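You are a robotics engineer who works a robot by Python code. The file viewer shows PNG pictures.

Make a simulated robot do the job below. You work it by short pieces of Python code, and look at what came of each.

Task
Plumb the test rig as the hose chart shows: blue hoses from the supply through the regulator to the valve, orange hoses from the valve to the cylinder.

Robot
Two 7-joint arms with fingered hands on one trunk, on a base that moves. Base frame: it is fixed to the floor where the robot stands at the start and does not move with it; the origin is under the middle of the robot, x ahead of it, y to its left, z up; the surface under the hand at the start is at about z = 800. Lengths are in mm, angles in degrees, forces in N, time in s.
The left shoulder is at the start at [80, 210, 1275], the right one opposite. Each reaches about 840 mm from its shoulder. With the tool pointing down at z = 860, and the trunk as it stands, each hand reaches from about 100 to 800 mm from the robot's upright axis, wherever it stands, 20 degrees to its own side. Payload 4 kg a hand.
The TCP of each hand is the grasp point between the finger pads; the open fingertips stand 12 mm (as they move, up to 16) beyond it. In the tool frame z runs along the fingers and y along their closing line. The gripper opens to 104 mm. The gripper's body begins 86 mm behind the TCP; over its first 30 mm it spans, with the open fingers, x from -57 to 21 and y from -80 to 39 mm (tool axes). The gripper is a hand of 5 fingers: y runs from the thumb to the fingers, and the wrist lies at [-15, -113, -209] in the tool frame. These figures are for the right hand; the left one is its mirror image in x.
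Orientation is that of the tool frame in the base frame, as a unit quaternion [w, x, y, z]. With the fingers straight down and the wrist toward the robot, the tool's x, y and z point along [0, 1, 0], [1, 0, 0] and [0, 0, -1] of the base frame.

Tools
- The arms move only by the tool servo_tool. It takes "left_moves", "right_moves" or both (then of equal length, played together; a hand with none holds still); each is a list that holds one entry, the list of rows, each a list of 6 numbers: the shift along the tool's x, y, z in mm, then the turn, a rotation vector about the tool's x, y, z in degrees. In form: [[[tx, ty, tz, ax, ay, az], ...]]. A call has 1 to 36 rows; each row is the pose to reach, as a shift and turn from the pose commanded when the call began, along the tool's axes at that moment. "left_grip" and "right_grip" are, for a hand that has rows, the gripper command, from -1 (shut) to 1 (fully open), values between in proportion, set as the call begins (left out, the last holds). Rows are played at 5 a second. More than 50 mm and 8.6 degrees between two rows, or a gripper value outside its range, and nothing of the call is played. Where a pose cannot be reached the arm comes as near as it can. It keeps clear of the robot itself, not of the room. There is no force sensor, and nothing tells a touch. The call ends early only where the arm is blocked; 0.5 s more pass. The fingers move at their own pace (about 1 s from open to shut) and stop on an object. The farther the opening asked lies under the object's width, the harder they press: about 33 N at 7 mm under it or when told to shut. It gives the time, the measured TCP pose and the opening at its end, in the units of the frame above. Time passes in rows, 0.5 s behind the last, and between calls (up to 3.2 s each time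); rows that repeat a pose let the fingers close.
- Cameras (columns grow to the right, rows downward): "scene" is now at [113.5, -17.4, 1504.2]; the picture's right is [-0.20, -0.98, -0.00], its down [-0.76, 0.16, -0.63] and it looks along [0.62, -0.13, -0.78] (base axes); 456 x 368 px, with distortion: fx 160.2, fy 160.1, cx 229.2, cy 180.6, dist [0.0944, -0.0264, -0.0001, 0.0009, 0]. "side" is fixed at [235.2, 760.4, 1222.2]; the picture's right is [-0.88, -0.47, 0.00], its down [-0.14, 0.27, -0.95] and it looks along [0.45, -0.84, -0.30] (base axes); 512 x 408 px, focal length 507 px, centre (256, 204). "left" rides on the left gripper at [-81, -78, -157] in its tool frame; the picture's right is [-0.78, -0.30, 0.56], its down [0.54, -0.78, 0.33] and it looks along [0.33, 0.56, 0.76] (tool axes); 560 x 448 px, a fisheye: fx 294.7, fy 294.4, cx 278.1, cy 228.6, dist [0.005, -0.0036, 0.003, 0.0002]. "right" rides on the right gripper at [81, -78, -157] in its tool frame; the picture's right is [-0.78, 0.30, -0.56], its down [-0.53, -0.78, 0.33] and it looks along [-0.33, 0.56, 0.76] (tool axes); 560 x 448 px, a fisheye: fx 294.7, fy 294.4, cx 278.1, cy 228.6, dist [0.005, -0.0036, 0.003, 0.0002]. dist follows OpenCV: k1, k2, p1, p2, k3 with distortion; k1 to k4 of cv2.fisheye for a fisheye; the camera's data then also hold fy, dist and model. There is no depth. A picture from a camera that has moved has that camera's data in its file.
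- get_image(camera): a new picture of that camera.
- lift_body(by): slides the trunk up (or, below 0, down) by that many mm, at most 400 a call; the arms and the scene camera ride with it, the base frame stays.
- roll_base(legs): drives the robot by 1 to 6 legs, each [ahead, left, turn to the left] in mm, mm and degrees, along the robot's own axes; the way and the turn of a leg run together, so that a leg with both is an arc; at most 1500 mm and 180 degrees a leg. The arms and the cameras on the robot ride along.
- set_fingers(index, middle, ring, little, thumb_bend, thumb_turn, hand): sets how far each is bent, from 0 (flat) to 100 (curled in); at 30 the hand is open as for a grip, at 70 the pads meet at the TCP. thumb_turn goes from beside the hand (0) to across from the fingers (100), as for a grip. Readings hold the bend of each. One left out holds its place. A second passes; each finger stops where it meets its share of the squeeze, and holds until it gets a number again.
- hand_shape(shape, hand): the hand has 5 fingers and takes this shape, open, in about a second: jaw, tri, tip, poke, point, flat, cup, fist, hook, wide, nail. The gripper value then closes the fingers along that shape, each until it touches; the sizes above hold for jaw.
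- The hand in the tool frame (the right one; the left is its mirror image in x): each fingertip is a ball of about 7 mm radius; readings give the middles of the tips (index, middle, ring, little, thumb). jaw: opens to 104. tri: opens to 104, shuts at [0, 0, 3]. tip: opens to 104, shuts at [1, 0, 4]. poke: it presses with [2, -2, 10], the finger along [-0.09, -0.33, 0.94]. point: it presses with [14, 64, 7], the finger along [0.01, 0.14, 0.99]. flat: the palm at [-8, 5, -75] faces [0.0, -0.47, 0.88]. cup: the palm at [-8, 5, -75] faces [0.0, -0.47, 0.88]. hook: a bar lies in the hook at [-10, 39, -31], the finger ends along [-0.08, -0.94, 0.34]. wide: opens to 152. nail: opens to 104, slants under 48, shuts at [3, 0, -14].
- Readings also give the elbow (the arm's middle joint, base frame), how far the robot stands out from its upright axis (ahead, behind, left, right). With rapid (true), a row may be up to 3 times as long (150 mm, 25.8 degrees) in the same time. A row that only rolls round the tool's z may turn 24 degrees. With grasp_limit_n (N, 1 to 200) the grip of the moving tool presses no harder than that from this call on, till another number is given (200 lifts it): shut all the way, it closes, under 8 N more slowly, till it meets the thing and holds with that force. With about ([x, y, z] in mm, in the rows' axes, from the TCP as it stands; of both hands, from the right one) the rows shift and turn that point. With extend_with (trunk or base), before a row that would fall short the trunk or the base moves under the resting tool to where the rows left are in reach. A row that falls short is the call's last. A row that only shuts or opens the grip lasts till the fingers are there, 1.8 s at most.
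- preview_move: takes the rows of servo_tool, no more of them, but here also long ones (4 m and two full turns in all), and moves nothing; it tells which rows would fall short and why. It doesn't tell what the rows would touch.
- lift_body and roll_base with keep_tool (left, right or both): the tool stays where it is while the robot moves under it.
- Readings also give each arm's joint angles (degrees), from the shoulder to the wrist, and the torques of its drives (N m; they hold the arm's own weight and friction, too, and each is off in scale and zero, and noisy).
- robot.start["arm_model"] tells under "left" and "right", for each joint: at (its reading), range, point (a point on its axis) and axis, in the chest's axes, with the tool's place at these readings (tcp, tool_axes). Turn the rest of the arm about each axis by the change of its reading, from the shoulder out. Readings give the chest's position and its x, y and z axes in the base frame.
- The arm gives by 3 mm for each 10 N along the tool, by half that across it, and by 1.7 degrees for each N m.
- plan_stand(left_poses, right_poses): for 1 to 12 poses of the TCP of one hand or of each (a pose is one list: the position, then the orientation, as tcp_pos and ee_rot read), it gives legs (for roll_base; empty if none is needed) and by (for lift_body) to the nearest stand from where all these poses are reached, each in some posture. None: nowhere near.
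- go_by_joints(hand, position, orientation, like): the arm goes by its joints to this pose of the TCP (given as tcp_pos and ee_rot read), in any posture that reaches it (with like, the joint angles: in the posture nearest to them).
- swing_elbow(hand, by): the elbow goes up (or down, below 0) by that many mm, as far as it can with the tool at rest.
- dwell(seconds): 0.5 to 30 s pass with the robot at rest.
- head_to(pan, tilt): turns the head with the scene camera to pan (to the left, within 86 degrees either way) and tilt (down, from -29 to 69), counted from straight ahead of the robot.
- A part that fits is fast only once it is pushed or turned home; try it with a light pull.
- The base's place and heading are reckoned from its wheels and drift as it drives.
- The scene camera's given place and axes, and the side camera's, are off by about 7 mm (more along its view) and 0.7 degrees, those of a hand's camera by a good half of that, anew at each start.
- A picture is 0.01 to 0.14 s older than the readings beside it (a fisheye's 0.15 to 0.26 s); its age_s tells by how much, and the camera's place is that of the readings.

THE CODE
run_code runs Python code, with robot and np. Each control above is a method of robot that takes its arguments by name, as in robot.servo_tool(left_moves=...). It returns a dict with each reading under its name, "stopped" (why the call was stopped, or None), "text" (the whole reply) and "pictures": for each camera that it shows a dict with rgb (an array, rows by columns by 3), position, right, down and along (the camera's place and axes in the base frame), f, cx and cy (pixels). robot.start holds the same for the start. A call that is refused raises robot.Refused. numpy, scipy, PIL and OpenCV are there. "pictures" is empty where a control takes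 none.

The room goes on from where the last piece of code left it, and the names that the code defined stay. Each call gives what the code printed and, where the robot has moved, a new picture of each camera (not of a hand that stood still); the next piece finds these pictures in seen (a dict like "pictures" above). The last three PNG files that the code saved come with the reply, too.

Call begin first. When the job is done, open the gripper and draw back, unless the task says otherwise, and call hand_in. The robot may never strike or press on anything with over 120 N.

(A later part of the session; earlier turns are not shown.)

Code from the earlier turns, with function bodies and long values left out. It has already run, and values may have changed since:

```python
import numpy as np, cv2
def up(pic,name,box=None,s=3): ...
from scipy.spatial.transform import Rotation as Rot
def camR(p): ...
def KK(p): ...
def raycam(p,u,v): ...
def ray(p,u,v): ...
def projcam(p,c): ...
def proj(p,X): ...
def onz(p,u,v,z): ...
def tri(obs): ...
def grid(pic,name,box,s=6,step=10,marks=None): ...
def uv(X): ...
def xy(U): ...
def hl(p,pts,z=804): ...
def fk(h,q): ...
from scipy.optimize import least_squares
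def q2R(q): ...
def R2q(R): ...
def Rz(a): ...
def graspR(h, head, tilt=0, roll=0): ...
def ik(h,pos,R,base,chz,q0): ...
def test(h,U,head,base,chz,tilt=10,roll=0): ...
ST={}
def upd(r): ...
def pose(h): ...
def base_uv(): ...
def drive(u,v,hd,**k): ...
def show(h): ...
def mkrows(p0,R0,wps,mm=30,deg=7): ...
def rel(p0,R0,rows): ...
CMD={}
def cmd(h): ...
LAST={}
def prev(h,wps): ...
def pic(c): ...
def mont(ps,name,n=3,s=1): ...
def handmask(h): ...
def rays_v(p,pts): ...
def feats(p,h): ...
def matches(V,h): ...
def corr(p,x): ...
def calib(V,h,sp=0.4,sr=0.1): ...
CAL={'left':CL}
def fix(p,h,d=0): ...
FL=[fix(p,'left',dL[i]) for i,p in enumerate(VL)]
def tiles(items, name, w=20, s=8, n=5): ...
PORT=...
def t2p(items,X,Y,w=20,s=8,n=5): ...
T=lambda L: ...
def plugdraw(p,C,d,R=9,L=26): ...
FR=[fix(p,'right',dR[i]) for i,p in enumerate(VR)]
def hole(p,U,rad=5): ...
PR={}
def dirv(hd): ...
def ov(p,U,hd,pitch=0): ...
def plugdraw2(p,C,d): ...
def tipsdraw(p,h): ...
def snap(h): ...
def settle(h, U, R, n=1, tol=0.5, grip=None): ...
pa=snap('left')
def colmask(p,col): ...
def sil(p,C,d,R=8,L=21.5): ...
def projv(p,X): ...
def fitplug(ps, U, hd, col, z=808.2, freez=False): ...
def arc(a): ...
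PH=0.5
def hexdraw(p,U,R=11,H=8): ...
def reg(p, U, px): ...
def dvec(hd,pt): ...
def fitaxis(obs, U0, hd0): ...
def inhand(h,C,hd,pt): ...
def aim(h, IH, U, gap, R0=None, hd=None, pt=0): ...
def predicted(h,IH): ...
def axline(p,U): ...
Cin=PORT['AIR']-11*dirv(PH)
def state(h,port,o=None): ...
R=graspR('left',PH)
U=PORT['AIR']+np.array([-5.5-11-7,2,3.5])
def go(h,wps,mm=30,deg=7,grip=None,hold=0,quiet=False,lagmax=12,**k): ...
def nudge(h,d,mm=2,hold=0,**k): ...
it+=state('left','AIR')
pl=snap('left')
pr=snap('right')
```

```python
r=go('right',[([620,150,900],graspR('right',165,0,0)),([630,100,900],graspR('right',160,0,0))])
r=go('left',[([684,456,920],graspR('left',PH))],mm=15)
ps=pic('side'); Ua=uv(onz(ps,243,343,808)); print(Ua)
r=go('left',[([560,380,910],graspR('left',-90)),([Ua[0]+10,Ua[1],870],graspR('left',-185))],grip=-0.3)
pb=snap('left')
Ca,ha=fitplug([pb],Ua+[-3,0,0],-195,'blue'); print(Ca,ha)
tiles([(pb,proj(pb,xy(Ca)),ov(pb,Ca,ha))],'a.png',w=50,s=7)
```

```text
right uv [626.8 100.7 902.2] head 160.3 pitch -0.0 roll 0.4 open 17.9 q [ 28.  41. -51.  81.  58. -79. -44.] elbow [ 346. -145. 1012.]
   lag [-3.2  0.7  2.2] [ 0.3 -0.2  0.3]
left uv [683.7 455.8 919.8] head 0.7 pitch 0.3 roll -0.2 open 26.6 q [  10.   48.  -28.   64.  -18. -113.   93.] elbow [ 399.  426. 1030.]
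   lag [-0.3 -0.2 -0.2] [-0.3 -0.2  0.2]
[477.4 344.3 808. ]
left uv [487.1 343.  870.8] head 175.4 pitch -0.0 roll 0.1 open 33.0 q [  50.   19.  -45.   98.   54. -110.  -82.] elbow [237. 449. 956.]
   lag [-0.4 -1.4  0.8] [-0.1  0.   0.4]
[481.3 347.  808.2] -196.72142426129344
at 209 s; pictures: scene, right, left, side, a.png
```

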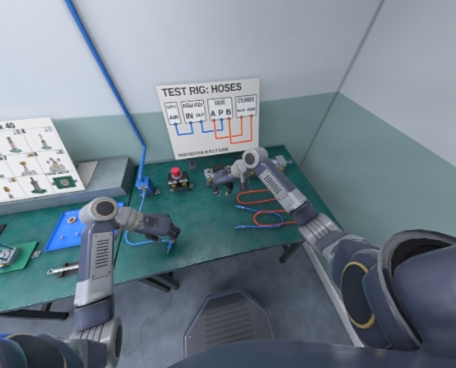

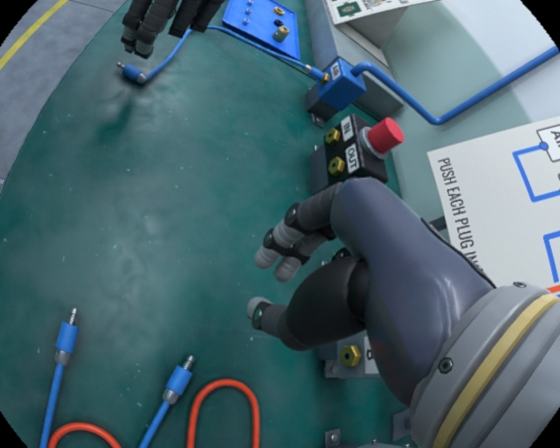

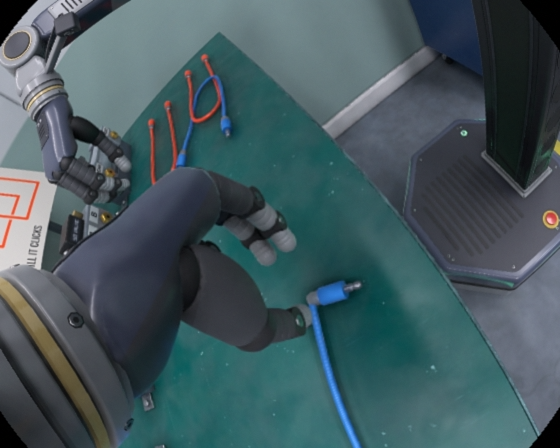

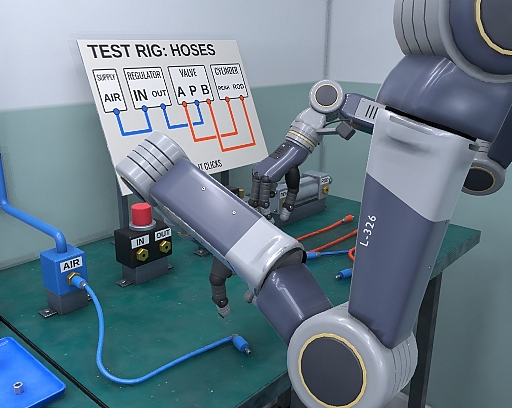

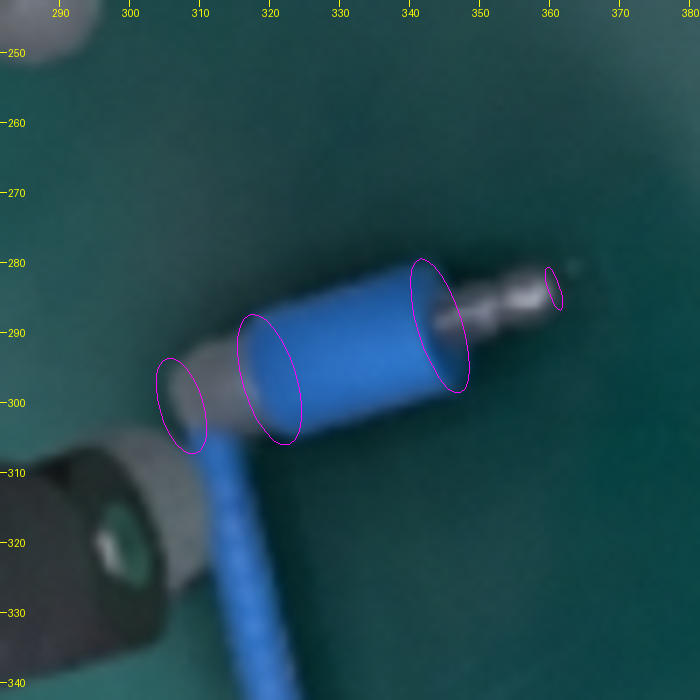

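```python
def relplug(h,p,C):
    # plug centre in the tool frame, through the picture's own pose
    Rc=camR(p); Rt=pose(h)[1]
    return Rt.T@(xy(C)-p['position'])+CAMT[h]
CAMT={'left':np.array([-81,-78,-157.])+np.array([[-0.78,-0.30,0.56],[0.54,-0.78,0.33],[0.33,0.56,0.76]]).T@CAL['left'][:3],
      'right':np.array([81,-78,-157.])+np.array([[-0.78,0.30,-0.56],[-0.53,-0.78,0.33],[-0.33,0.56,0.76]]).T@CAL['right'][:3]}
ZP={'left':808.2,'right':809.5}
def descend(h,C,hd,col,s=6.5,ylat=-1.5,grip=-0.3,ztcp=811):
    sg=-1 if h=='left' else 1; want=np.array([sg*s,ylat,0]); R=graspR(h,hd)
    U=np.array(C,float)-uv(R@want); U[2]=824
    go(h,[(U+[0,0,20],R),(U,R)],mm=12,grip=grip,quiet=True)
    p=snap(h); C,h2=fitplug([p],C,hd,col,z=ZP[h]); e=relplug(h,p,C)-want; e[2]=0; print('above',C,h2,'err',e)
    if abs(h2-hd)<15: hd=h2
    R=graspR(h,hd); U=uv(cmd(h)[0]+R@e); U[2]=824
    go(h,[(U,R),([U[0],U[1],ztcp],R)],mm=5,quiet=True)
    p=snap(h); C,h2=fitplug([p],C,hd,col,z=ZP[h]); print('down',C,h2,'in tool',relplug(h,p,C)); show(h)
    return C,hd,p
Ca,ha,p0=descend('left',Ca,ha,'blue')
tiles([(p0,(290,280),ov(p0,Ca,ha)+tipsdraw(p0,'left'))],'a.png',w=50,s=7)
```

```text
above [480.6 346.6 808.2] -196.63873810124593 err [-1.2 -0.9  0. ]
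down [482.1 345.3 808.2] -197.3268285579781 in tool [-6.1 -0.7  5.1]
left uv [486.9 343.6 811. ] head 163.6 pitch 0.1 roll 0.1 open 35.8 q [  49.   19.  -48.   86.   52. -107.  -98.] elbow [238. 453. 958.]
at 214 s; pictures: scene, left, side, a.png
```

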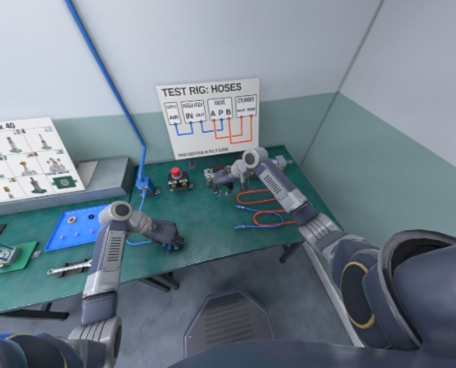

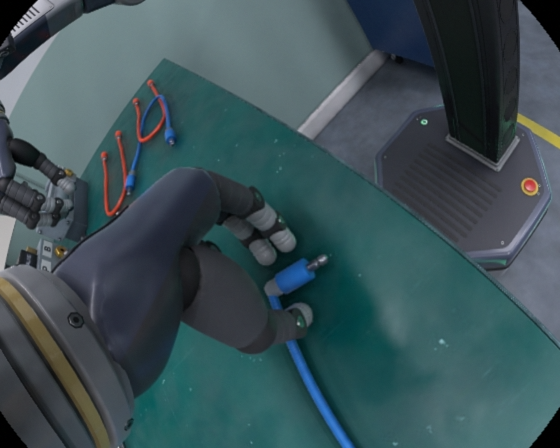

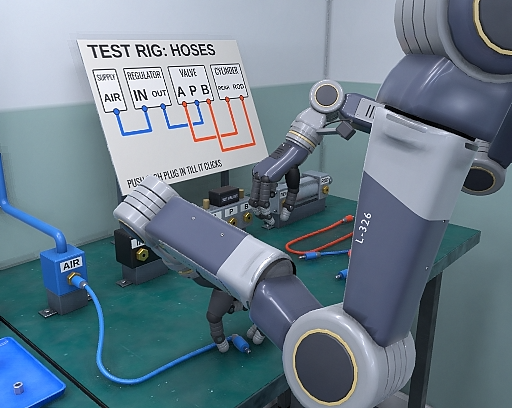

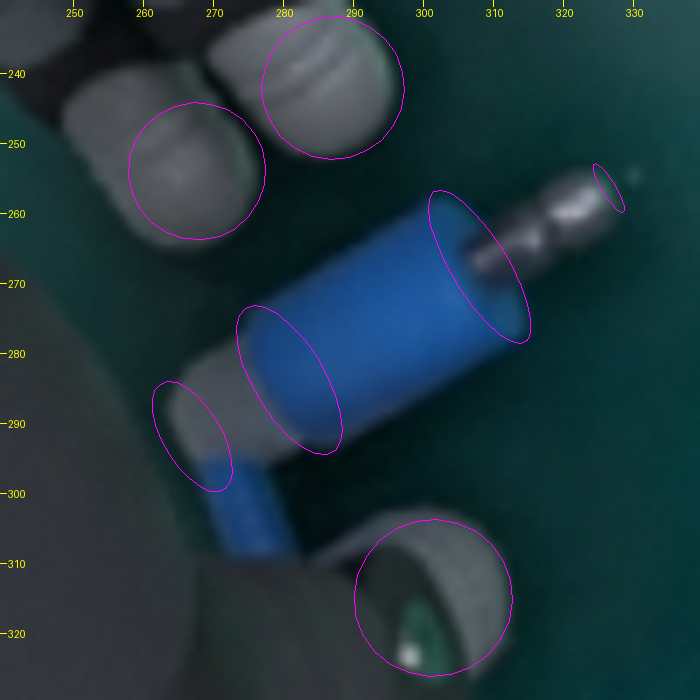

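```python
def close_lift(h,N=6,dz=25):
    nudge(h,[0,0,0],hold=6,grip=-1,grasp_limit_n=N); p1=snap(h); print([ST[h+'_fingertips'][i] for i in (0,1,4)],ST[h+'_opening'])
    nudge(h,[0,0,dz],mm=8); p2=snap(h); print([ST[h+'_fingertips'][i] for i in (0,1,4)],ST[h+'_opening'])
    c=(292,280) if h=='left' else (264,282)
    tiles([(p1,c,[]),(p2,c,tipsdraw(p2,h))],'a.png',w=44,s=7)
close_lift('left')
```

```text
[[-8.5, 9.5, 3.9], [8.4, 10.2, 4.5], [-0.7, -14.6, 2.9]] 7.9
[[-8.5, 9.5, 3.9], [8.4, 10.2, 4.5], [-0.7, -14.6, 2.9]] 7.9
at 219 s; pictures: scene, left, side, a.png
```

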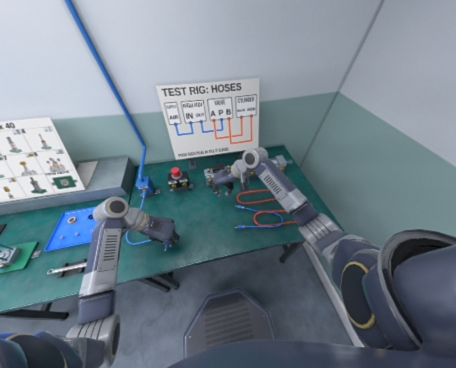

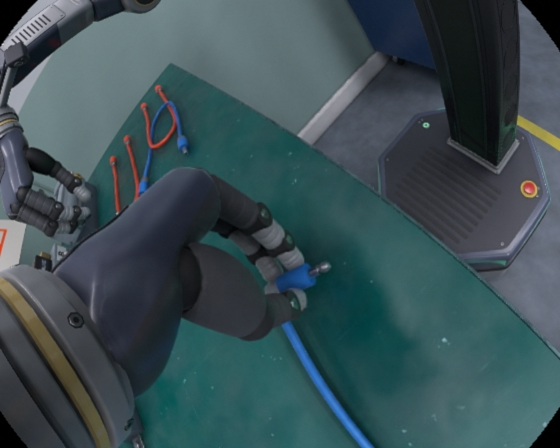

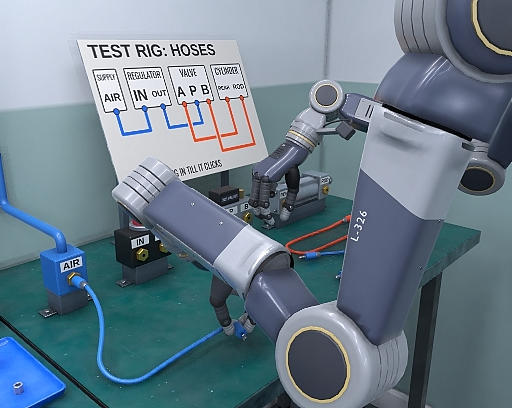

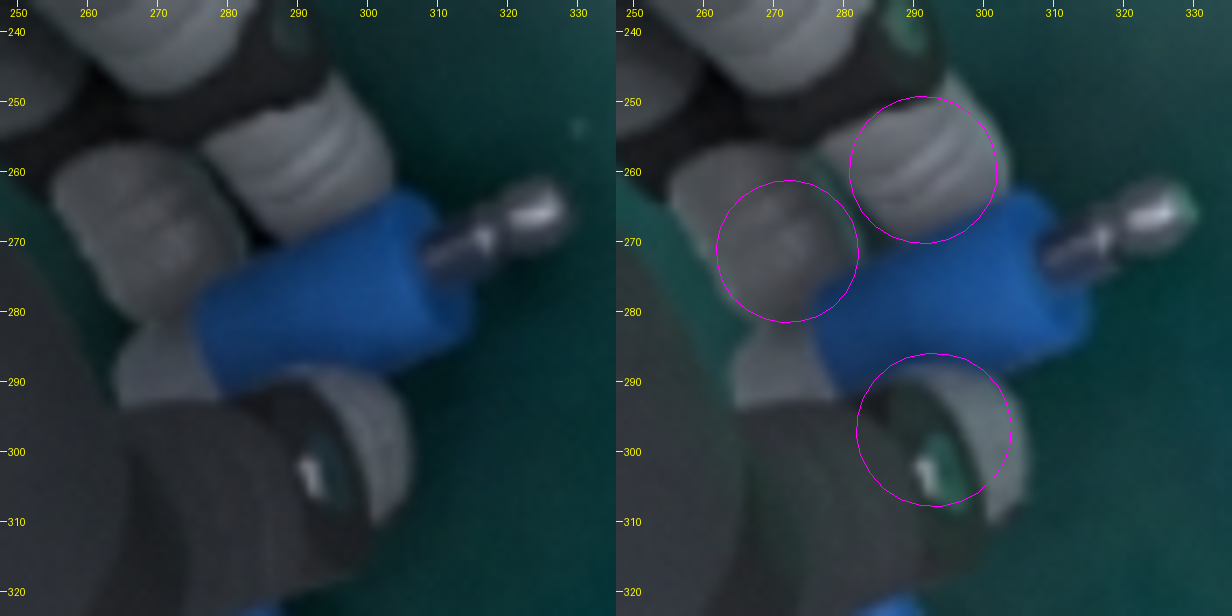

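```python
prev('left',[([580,290,850],graspR('left',-70)),([740,326,863],graspR('left',0))])
r=go('left',[([520,320,840],graspR('left',-130)),([580,290,850],graspR('left',-70)),([660,318,862],graspR('left',-12))],mm=12,deg=6)
r=go('right',[([650,125,840],graspR('right',170,0,0))])
def two(h,port,w=48,s=8):
    global pa,pb,it
    o='right' if h=='left' else 'left'
    pa=snap(h); pb=snap(o); t=pose(h)[0]; print([ST[h+'_fingertips'][i] for i in (0,1,4)],ST[h+'_opening'])
    it=[(pa,(300,278) if h=='left' else (256,280),[]),(pb,(proj(pb,t)*0.65+0.35*proj(pb,xy(PORT[port]))),[proj(pb,xy(PORT[port]))])]
    tiles(it,'a.png',w=w,s=s)
two('left','IN')
```

```text
left hand would fall short: row 11 (row 11: joint 4 at its end (1 is at the shoulder); short by 22.0 mm and 163.0 degrees; another posture of the arm reaches the last pose; with extend_with the robot looks for a place from which the rows are in reach)
left fingertips at the last pose, as now bent (base frame): [[811.0, 126.0, 860.0], [795.0, 131.0, 860.0], [775.0, 121.0, 929.0], [763.0, 124.0, 934.0], [796.0, 105.0, 861.0]]
left uv [660.5 317.2 862.7] head -11.7 pitch -0.1 roll -0.2 open 7.9 q [  -1.   43.  -39.   63.  -10. -110.  105.] elbow [ 388.  386. 1015.]
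   lag [ 0.5 -0.8  0.7] [-0.2  0.2  0.3]
right uv [647.9 124.7 842.4] head 170.0 pitch 0.2 roll -0.1 open 17.9 q [ 19.  44. -51.  63.  64. -73. -60.] elbow [ 373. -120. 1019.]
   lag [-2.1 -0.3  2.4] [0.1 0.2 0. ]
[[-8.5, 9.5, 3.9], [8.4, 10.2, 4.5], [-1.1, -14.7, 2.9]] 7.9
at 228 s; pictures: scene, right, left, side, a.png
```

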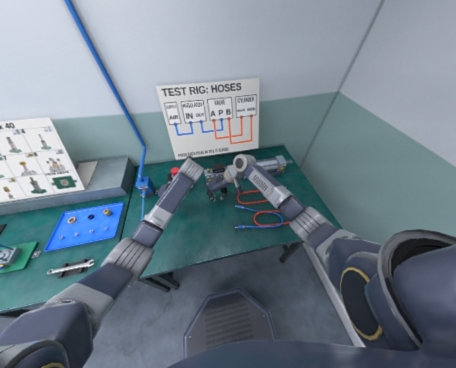

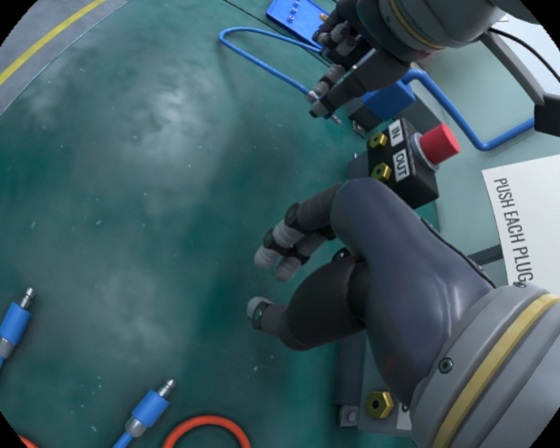

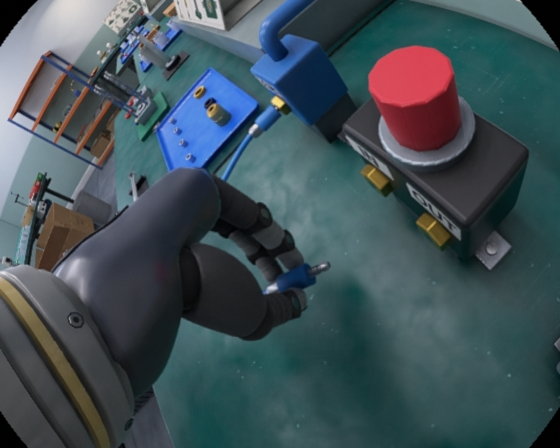

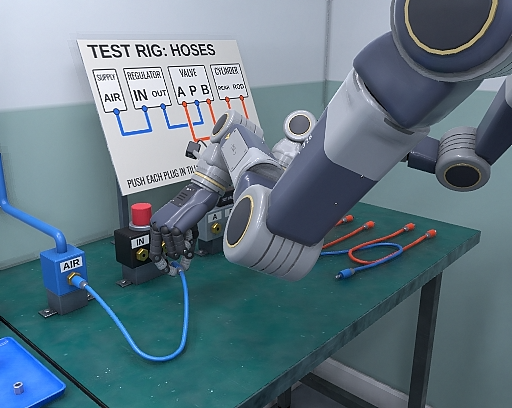

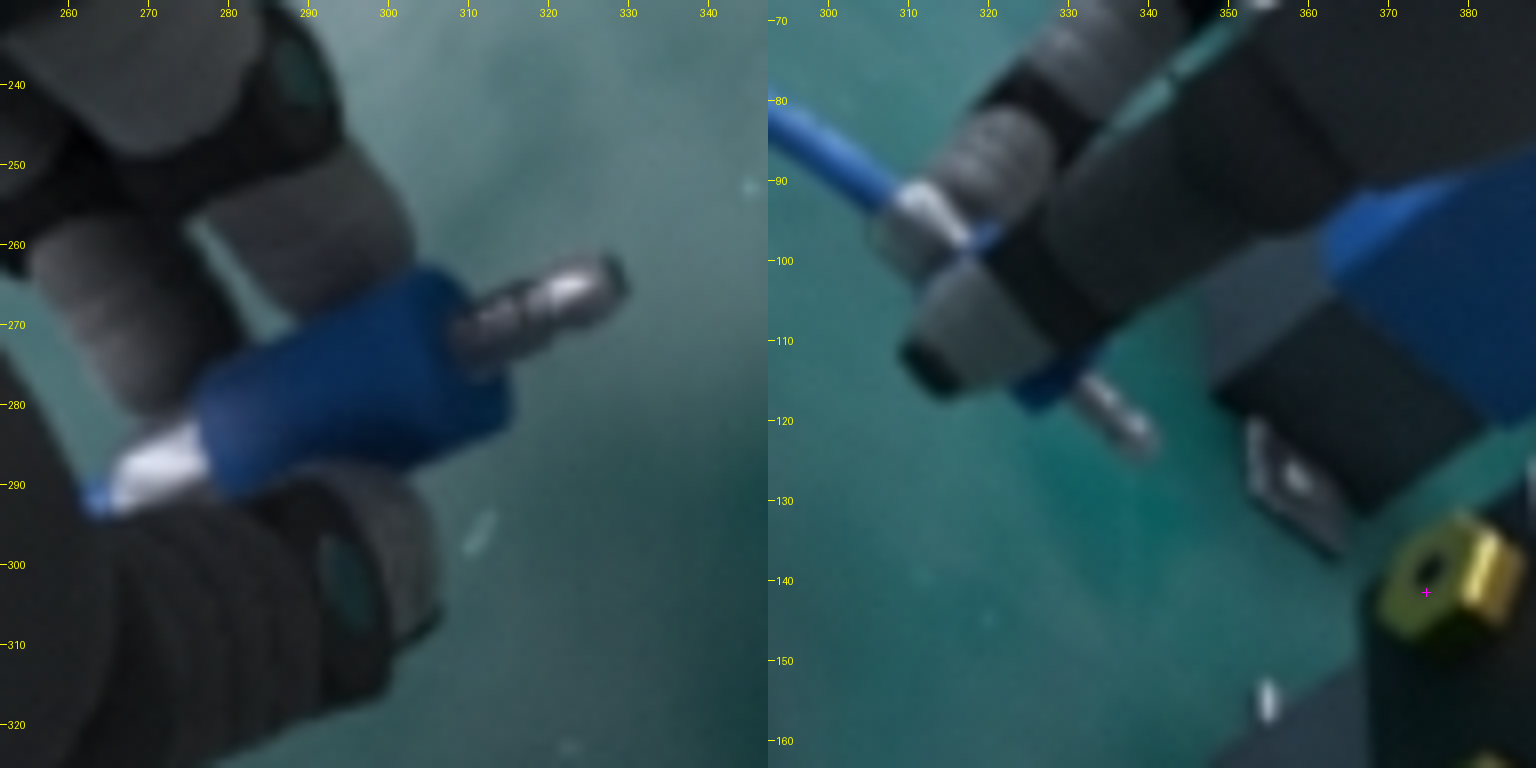

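```python
prr=reg(pb,PORT['IN'],hole(pb,PORT['IN']))
C,hd,pt=fitaxis([(pa,22,(325.3,265.5),1),(pa,11,(309.8,273),1),(pa,-23,(266,291.5),0.2),(prr,22,(338.7,122.5),0.5),(prr,11,(330,114.7),0.4),(prr,-23,(307.5,92.3),0.3)],uv(pose('left')[0]),-12)
def inhand2(h,p,C,hd,pt): return relplug(h,p,C), pose(h)[1].T@xy(dvec(hd,pt))
IH=inhand2('left',pa,C,hd,pt); print(IH[0],IH[1]*100,inhand('left',C,hd,pt)[0])
tiles([(pa,(300,278),ov(pa,C,hd,pt)),(prr,(325,110),ov(prr,C,hd,pt)),(pa,proj(pa,xy(PORT['IN'])),hexdraw(pa,PORT['IN']))],'a.png',w=36,s=7,n=3)
prev('left',[aim('left',IH,PORT['IN'],20),aim('left',IH,PORT['IN'],-14),aim('left',IH,PORT['IN'],-40)])
```

```text
reg shift [-6.7  5.7  1.1]
C [664.6 313.1 861.1] head -16.4 pitch -4.9 res [-1.4  0.8 -1.4  1.1 -0.6  0.1  4.7 -2.5  4.2 -1.2  2.7  0.2]
[-5.6 -3.6  3.2] [-99.3  -8.2   8.2] [-4.9 -3.6  1.3]
every row is in reach
left fingertips at the last pose, as now bent (base frame): [[821.0, 124.0, 860.0], [805.0, 128.0, 859.0], [780.0, 118.0, 927.0], [768.0, 120.0, 930.0], [809.0, 102.0, 861.0]]
at 228 s; pictures: scene, side, a.png
```

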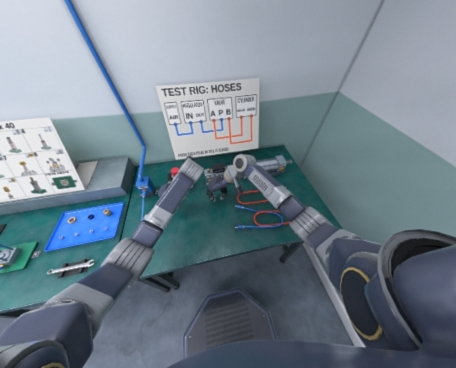

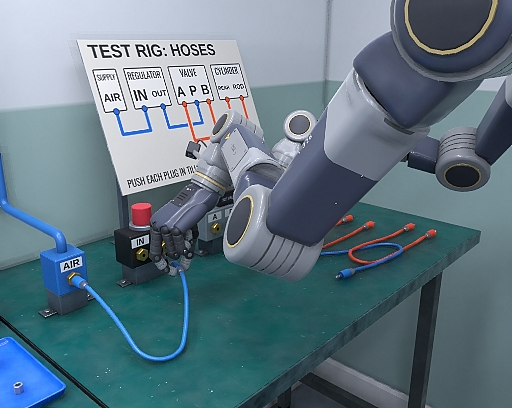

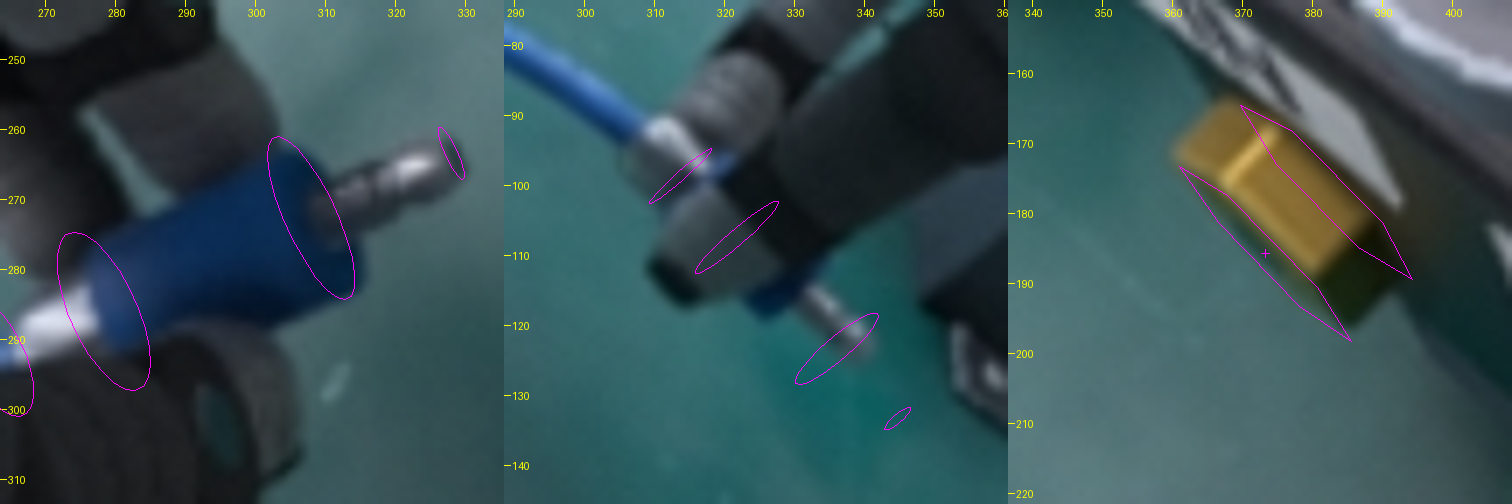

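```python
HPX=np.array([375.2,138.7]); prr=reg(pb,PORT['IN'],HPX)
C,hd,pt=fitaxis([(pa,22,(325.3,265.5),1),(pa,11,(309.8,273),1),(pa,-23,(266,291.5),0.2),(prr,22,(338.7,122.5),0.5),(prr,11,(330,114.7),0.4),(prr,-23,(307.5,92.3),0.3)],uv(pose('left')[0]),-12)
IH=inhand2('left',pa,C,hd,pt); print(IH[0],IH[1]*100,inhand('left',C,hd,pt)[0])
it0=[(pa,(300,278),ov(pa,C,hd,pt)),(prr,(325,110),ov(prr,C,hd,pt))]
def standoff(h,port,gap,mm=8):
    U,R=aim(h,IH,PORT[port],gap); go(h,[(U,R)],mm=mm,deg=5)
def chk(h,port,px,extra=[]):
    global pa,pb
    o='right' if h=='left' else 'left'
    pa=snap(h); pb=reg(fix(pic(o),o),PORT[port],px); C,hd,pt=predicted(h,IH); print('tip-port',C+25*dvec(hd,pt)-PORT[port],'%.1f %.1f'%(hd,pt))
    tiles([(q,proj(q,xy(PORT[port]-[22,0,0])),hexdraw(q,PORT[port])+[axline(q,PORT[port])]) for q in (pa,pb)]+extra,'a.png',w=36,s=9,n=2)
standoff('left','IN',30); standoff('left','IN',14,mm=5); chk('left','IN',HPX,it0)
```

```text
reg shift [ 1.5 -2.2 -2.1]
C [664.9 314.5 856.5] head -19.3 pitch 0.5 res [-0.3 -0.3  0.6  0.2  0.4 -0.2 -0.7 -0.2 -0.1  0.5 -0.5  0.1]
[-5.6 -2.1  7.9] [-99.1 -13.3  -1.1] [-4.9 -2.   5.9]
left uv [682.9 324.3 868. ] head 8.3 pitch -0.5 roll -0.1 open 7.9 q [  -8.   53.  -30.   43.   -8. -112.  119.] elbow [ 423.  358. 1050.]
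   lag [ 1.7 -0.1  0.5] [-0.2 -0.1  0.1]
left uv [698.4 325.2 866.6] head 8.3 pitch -0.5 roll -0.1 open 7.9 q [  -9.   57.  -30.   36.   -7. -109.  119.] elbow [ 432.  350. 1067.]
   lag [ 1.2  0.7 -0.9] [-0.2 -0.1  0.1]
  reg shift [ 1.4 -2.1 -2.1]
tip-port [-12.7   0.5  -0.9] 0.6 0.2
at 232 s; pictures: scene, left, side, a.png
```

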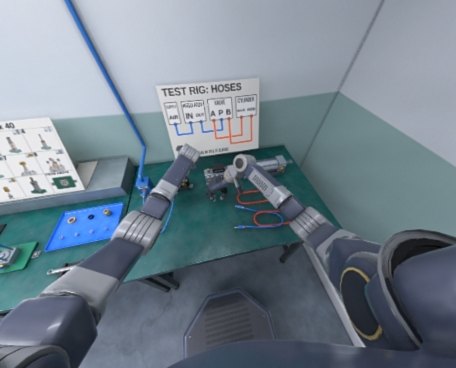

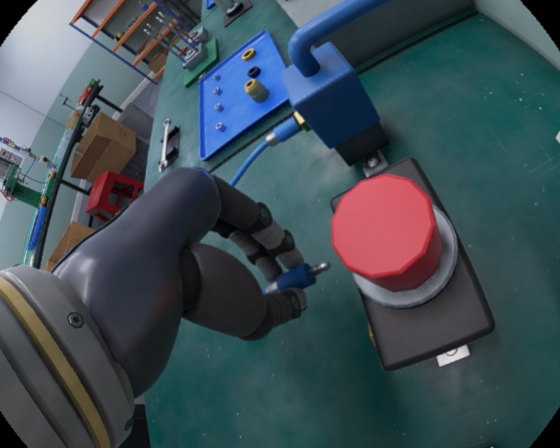

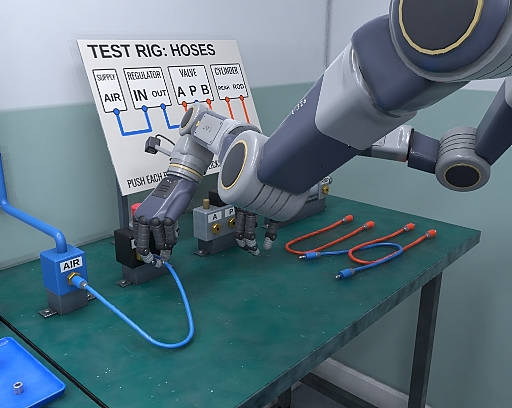

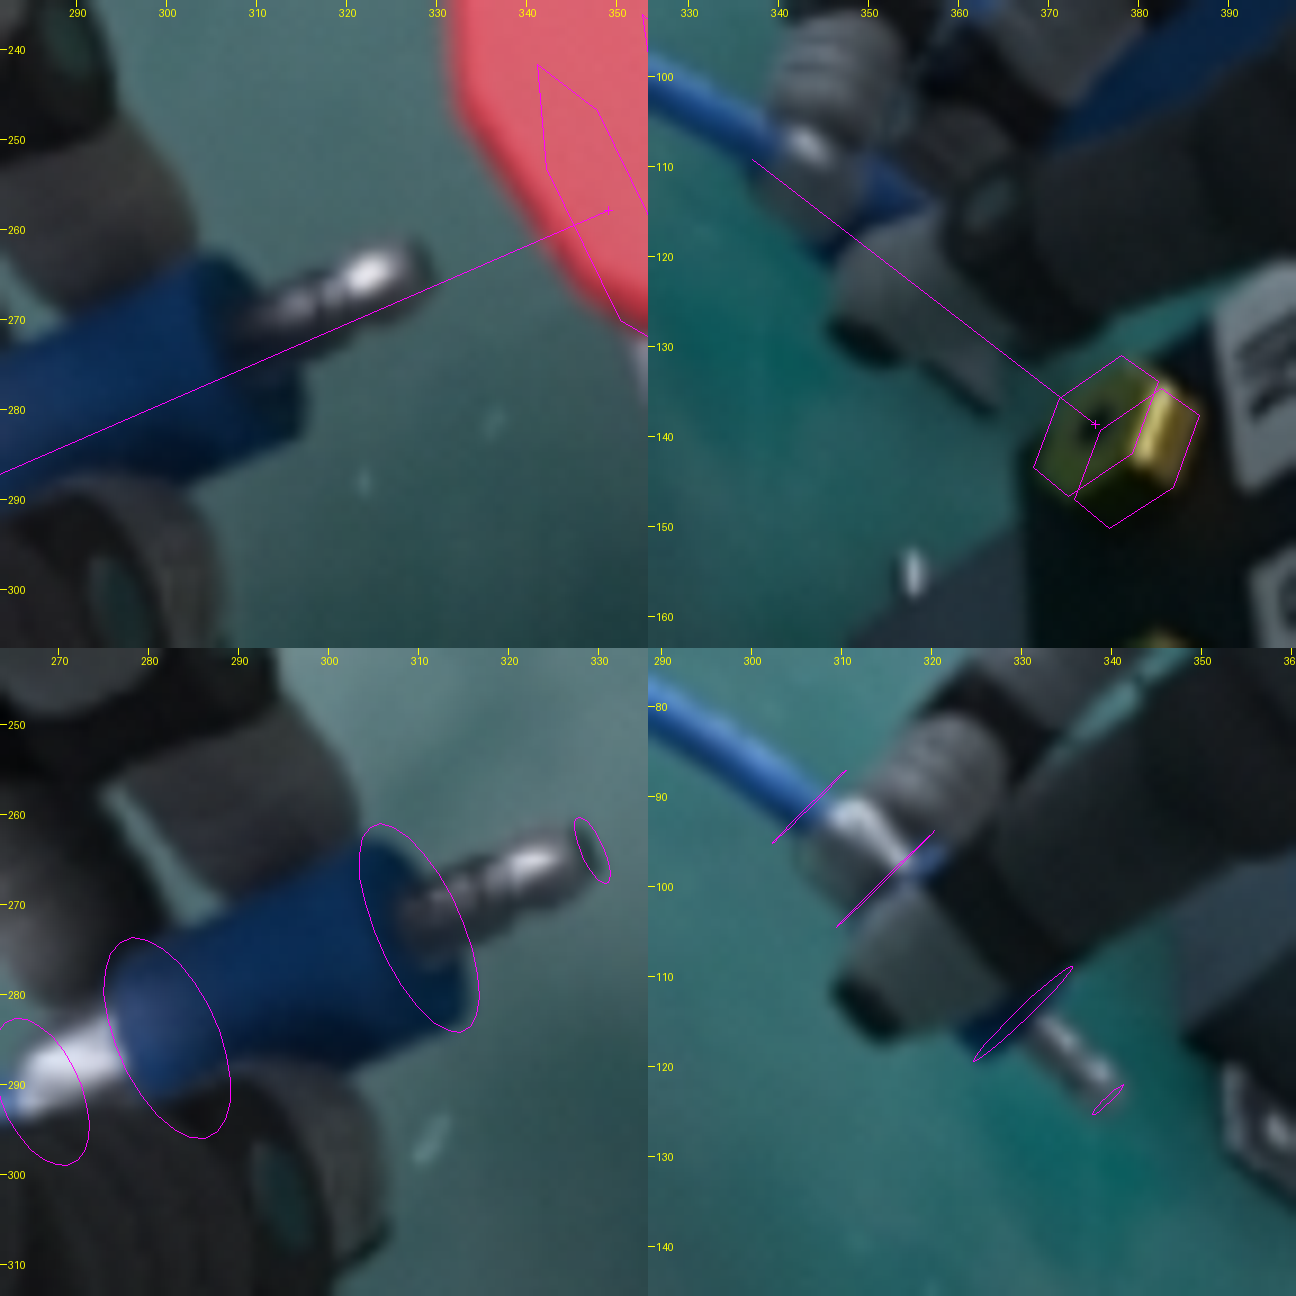

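```python
def br(p,g=0.6): q=dict(p); q['rgb']=(255*(p['rgb']/255.)**g).astype(np.uint8); return q
C,hd,pt=predicted('left',IH)
tiles([(br(pb),(356,123),[]),(br(pb),(356,123),ov(pb,C,hd,pt)+[axline(pb,PORT['IN'])])],'a.png',w=28,s=13)
```

```text
at 232 s; pictures: a.png
```

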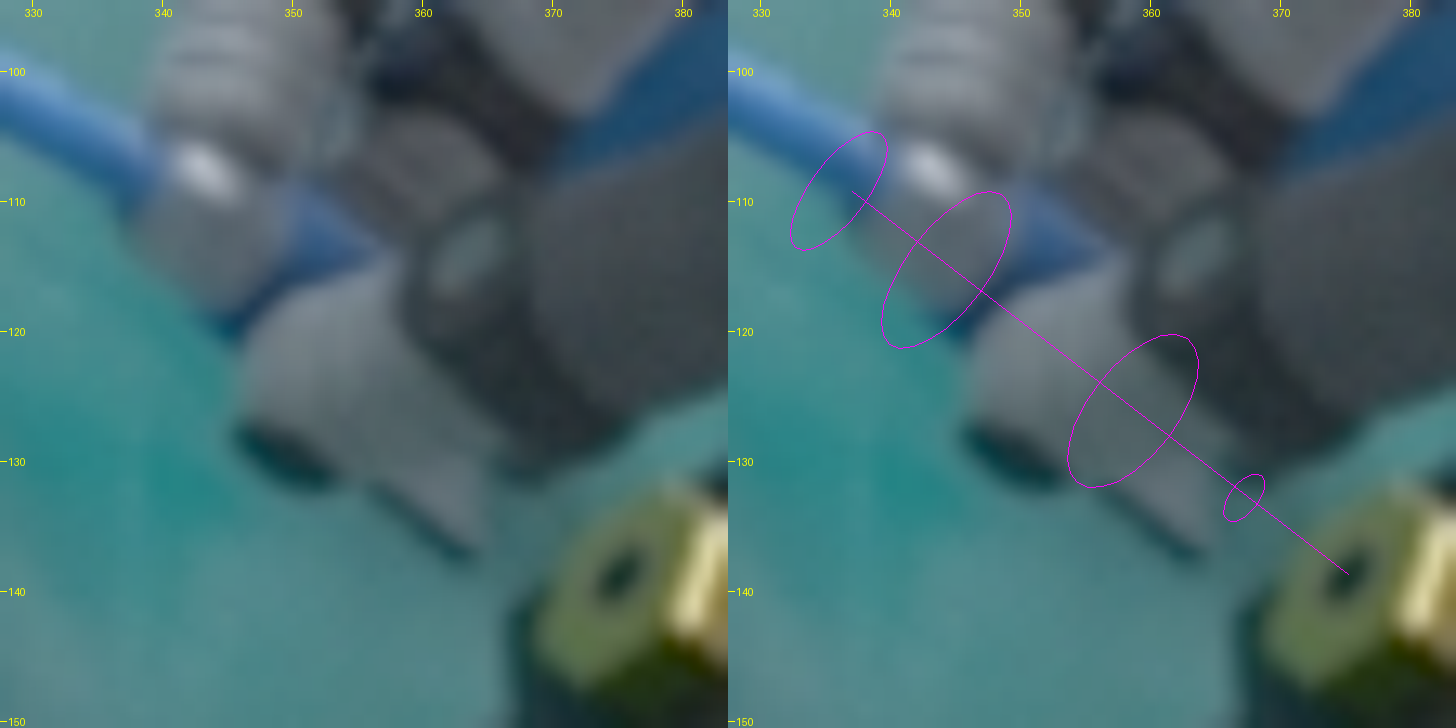

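```python
def prep(p,h):
    if 'F' not in p:
        pts,d=feats(p,h); p['F']=(rays_v(p,pts),d)
    return p
def pairm(p,q,tol=0.03):
    a,da=p['F']; b,db=q['F']; A=a@camR(p).T; B=b@camR(q).T; t=q['position']-p['position']
    if np.linalg.norm(t)<25: return None
    n=np.cross(t,A); n/=np.linalg.norm(n,axis=1,keepdims=True)
    ep=np.abs(n@B.T); D=np.sqrt(np.maximum(2-2*da@db.T,0)); D[ep>tol]=9
    o=np.argsort(D,1)[:,:2]; ii=np.arange(len(A)); ok=(D[ii,o[:,0]]<0.72*D[ii,o[:,1]])&(D[ii,o[:,0]]<0.42)&(D.argmin(0)[o[:,0]]==ii)
    return (a[ok],b[o[ok,0]]) if ok.sum()>3 else None
def epi(c1,c2,a,b):
    A=a@c1[1].T; B=b@c2[1].T; t=c2[0]-c1[0]
    return np.cross(A,B)@t/np.sqrt((np.cross(t,A)**2).sum(1)+(np.cross(t,B)**2).sum(1))*295
def rob(e): e=e/0.35; return np.sign(e)*np.sqrt(np.log1p(e**2))*1.4
def moved(p,x):
    q=dict(p); o,R=corr(p,x); q['position']=o; q['right'],q['down'],q['along']=R.T; return q
MAP=[prep(dict(p),'left') for p in FL]+[prep(dict(p),'right') for p in FR]
for p in MAP[8:]: p['position']=p['position']+xy([2.3,-1.1,-1.9])
M=[(i,j)+m for i in range(16) for j in range(i+1,16) for m in [pairm(MAP[i],MAP[j])] if m]
print(len(M),sum(len(m[2]) for m in M),sum(len(m[2]) for m in M if m[0]<8<=m[1]))
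sg=np.array([[.3,.3,.3,.06,.06,.06]]*8+[[1,1,1,.15,.15,.15]]*8)
def res(x):
    C=[corr(p,x[6*i:6*i+6]) for i,p in enumerate(MAP)]
    return np.r_[rob(np.concatenate([epi(C[i],C[j],a,b) for i,j,a,b in M])),x/sg.ravel()]
s=least_squares(res,np.zeros(96),method='lm',max_nfev=3000)
with np.printoptions(precision=2): print(s.x.reshape(16,6)[8:])
MAP=[moved(p,s.x[6*i:6*i+6]) for i,p in enumerate(MAP)]
def loc(p,h,sp=3,sr=0.4,tol=0.03,v=True):
    p=prep(p,h); ms=[(corr(q,np.zeros(6)),)+m for q in MAP for m in [pairm(p,q,tol)] if m]
    if not ms: print('no match'); return p
    def res(x,k):
        c=corr(p,x); e=np.concatenate([epi(c,c2,a,b) for c2,a,b in ms]); return np.r_[rob(e/k),x[:3]/sp,x[3:]/sr]
    x=np.zeros(6)
    for k in (8,3,1): s=least_squares(res,x,args=(k,),method='lm'); x=s.x
    q=moved(p,x); e=np.concatenate([epi(corr(p,x),c2,a,b) for c2,a,b in ms])
    if v: print('  loc %s: inliers %d/%d shift'%(h,(abs(e)<0.6).sum(),len(e)),uv(q['position']-p['position']),'rot',np.round(x[3:],2).tolist(),'sd',np.sqrt(np.diag(np.linalg.inv(s.jac.T@s.jac)))[:3])
    return q
for n_,idx in [('IN',[5,6,7]),('OUT',[5,6,7]),('A',[0,3,4,5,7]),('P',[0,3,4,5,7]),('B',[0,3,4,7]),('REAR',[0,1,2,3]),('ROD',[0,1,2,3])]:
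    X,e=tri([(MAP[8+i],*hole(FR[i],PR[n_],2)) for i in idx]); print(n_,uv(X),e,PORT[n_])
    if n_ in ('P','B','REAR','ROD'): PORT[n_]=uv(X)
la=loc(pa,'left'); lb=loc(pb,'right'); print(proj(lb,xy(PORT['IN'])),HPX)
tiles([(br(la),(318,270),[axline(la,PORT['IN'])]),(br(lb),(356,123),[axline(lb,PORT['IN'])])],'a.png',w=28,s=12)
```

```text
100 6863 1986
[[ 0.62 -1.18 -1.22 -0.25  0.02 -0.12]
 [ 0.65 -0.36 -0.59 -0.06  0.03 -0.07]
 [ 0.27 -0.54 -0.84 -0.01  0.13 -0.05]
 [ 0.06 -1.02 -0.85 -0.14  0.11 -0.13]
 [-0.18 -0.01 -0.47 -0.07  0.08  0.  ]
 [-0.54  0.87 -0.27  0.09  0.08 -0.02]
 [-1.36 -0.05  0.11 -0.06  0.19 -0.02]
 [-0.37  1.06 -0.45  0.12  0.07 -0.01]]
IN [741.7 323.6 859.5] [0.1, 0.1, 0.0] [741.9 323.6 859.5]
OUT [741.7 273.4 859.9] [0.1, 0.1, 0.0] [742.4 273.8 859.6]
A [743.4 144.9 859.4] [0.2, 0.0, 0.1, 0.1, 0.1] [743.4 144.8 859.9]
P [744.   99.  859.4] [0.2, 0.1, 0.1, 0.1, 0.1] [743.8  99.  860. ]
B [744.3  53.1 859.5] [0.2, 0.1, 0.0, 0.1] [744.2  53.  860. ]
REAR [745.5 -75.6 860.2] [0.2, 0.1, 0.1, 0.1] [745.3 -76.  860. ]
ROD [ 746.3 -234.4  861.3] [0.2, 0.2, 0.4, 0.2] [ 746.7 -232.   860. ]
  loc left: inliers 233/331 shift [ 0.2 -0.4  1.2] rot [-0.09, -0.09, 0.12] sd [0.3 0.2 0.2]
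  loc right: inliers 532/628 shift [-0.5  0.9 -0.3] rot [-0.03, 0.03, 0.05] sd [0.2 0.1 0.1]
[375.5 139.1] [375.2 138.7]
at 232 s; pictures: a.png
```

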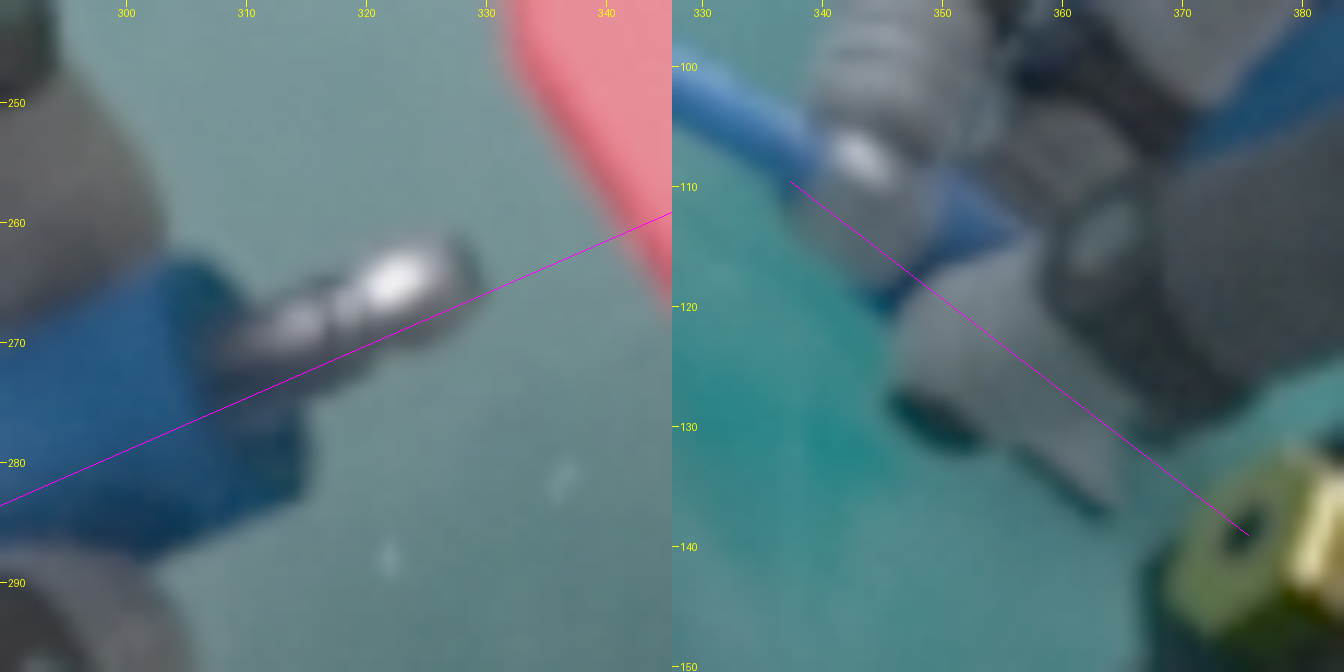

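```python
C,hd,pt=fitaxis([(la,22,(325.3,265.5),1),(la,11,(309.8,273),1),(la,-23,(266,291.5),0.2),(lb,-11,(348,115),0.3),(lb,-23,(339.3,108.5),0.3)],uv(pose('left')[0]),0)
def incam(p,C,hd,pt): R=camR(p); return R.T@(xy(C)-p['position']),R.T@xy(dvec(hd,pt))
def fromcam(p,IC):
    R=camR(p); d=uv(R@IC[1]); return uv(p['position']+R@IC[0]),np.degrees(np.arctan2(d[1],d[0])),np.degrees(np.arcsin(d[2]))
IC=incam(la,C,hd,pt); print('tip-port',C+25*dvec(hd,pt)-PORT['IN'],'in tool',relplug('left',la,C))
def tiperr(h,port):
    global la
    la=loc(snap(h),h,v=False); C,hd,pt=fromcam(la,IC); e=C+25*dvec(hd,pt)-PORT[port]; print('tip-port',e,'head %.1f pitch %.1f'%(hd,pt)); return e
e=tiperr('left','IN')
nudge('left',[-e[0]-6,-e[1],-e[2]]); e=tiperr('left','IN')
```

```text
C [703.8 323.7 862.2] head 0.8 pitch 0.1 res [-0.3 -0.2  0.5  0.2  0.4 -0.3 -0.6  0.2 -0.4  0.2]
tip-port [-13.1   0.4   2.7] in tool [-4.9 -2.8  6.9]
tip-port [-12.9   0.1   2.3] head 0.9 pitch 0.2
tip-port [-6.7 -0.7  0.4] head 0.8 pitch 0.2
at 234 s; pictures: scene, left, side
```

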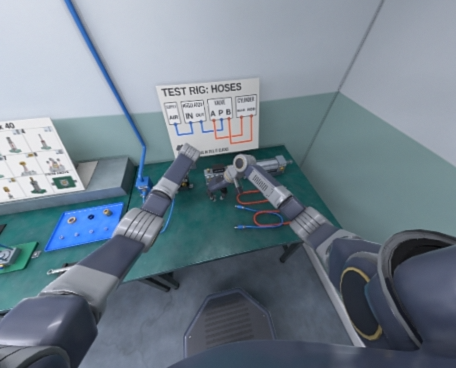

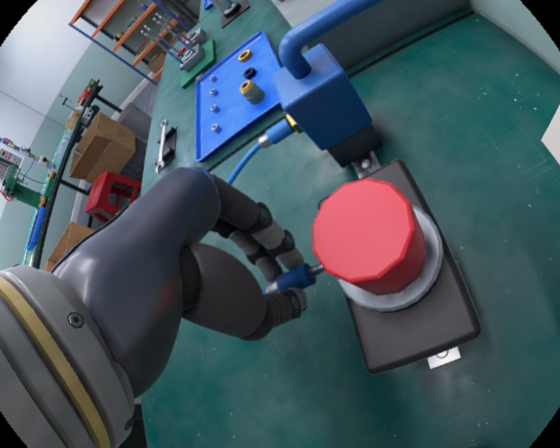

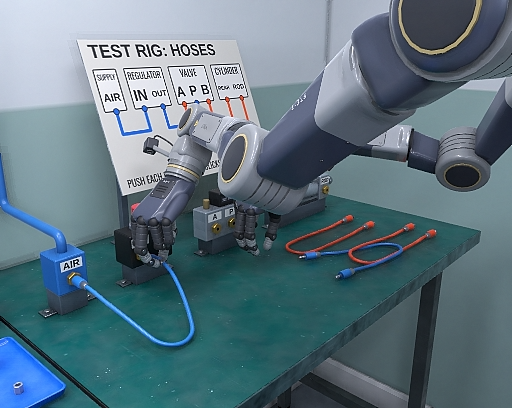

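```python
def wrench(h,tq0):
    # rough force on the hand from the change of the joint torques (rig frame)
    t,Rf,pts,ax=fk(h,ST[h+'_joint angles']); J=np.cross(ax,(t-pts)/1000); dt=np.array(ST[h+'_joint torques'])-tq0
    w=1/np.array([1,1.5,0.7,0.9,0.3,0.25,0.12]); F=np.linalg.lstsq(J*w[:,None],dt*w,rcond=None)[0]
    return uv(np.array(ST['chest axes']).T@F)
def step(h,port,d,tq0,**k):
    nudge(h,d,**k); e=tiperr(h,port); o='right' if h=='left' else 'left'; q=fix(pic(o),o)
    print('     F',wrench(h,tq0),'lag',uv(pose(h)[0]-cmd(h)[0]),'open',ST[h+'_opening'])
    return [(br(la,.75),(300,275) if h=='left' else (256,277),[]),(br(q,.75),proj(q,xy(PORT[port]-[20,0,0])),[])]
def sheet(it,w=28,s=6): tiles(it[0::2]+it[1::2],'a.png',w=w,s=s,n=len(it)//2)
tq0=np.array(ST['left_joint torques']); it=[]
for d in ([6,0.4,-0.2],[5,0,0],[4,0,0],[3,0,0]): it+=step('left','IN',d,tq0)
sheet(it)
```

```text
tip-port [-0.2  0.4  0.5] head 0.8 pitch 0.2
     F [ 0.2  0.4 -0.1] lag [0.8 0.7 0.7] open 7.9
tip-port [4.3 0.1 0.1] head 0.9 pitch 0.1
     F [2.3 0.5 0.3] lag [-0.9  1.2  0.8] open 7.8
tip-port [6.8 0.1 0.1] head 0.7 pitch 0.0
     F [ 3.7 -0.1  0.9] lag [-1.2  0.5  0.8] open 7.8
tip-port [ 8.9  0.1 -0.5] head 0.9 pitch -0.0
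     F [ 6.1 -0.3  0.4] lag [-1.   1.4  0.6] open 7.8
at 239 s; pictures: scene, left, side, a.png
```

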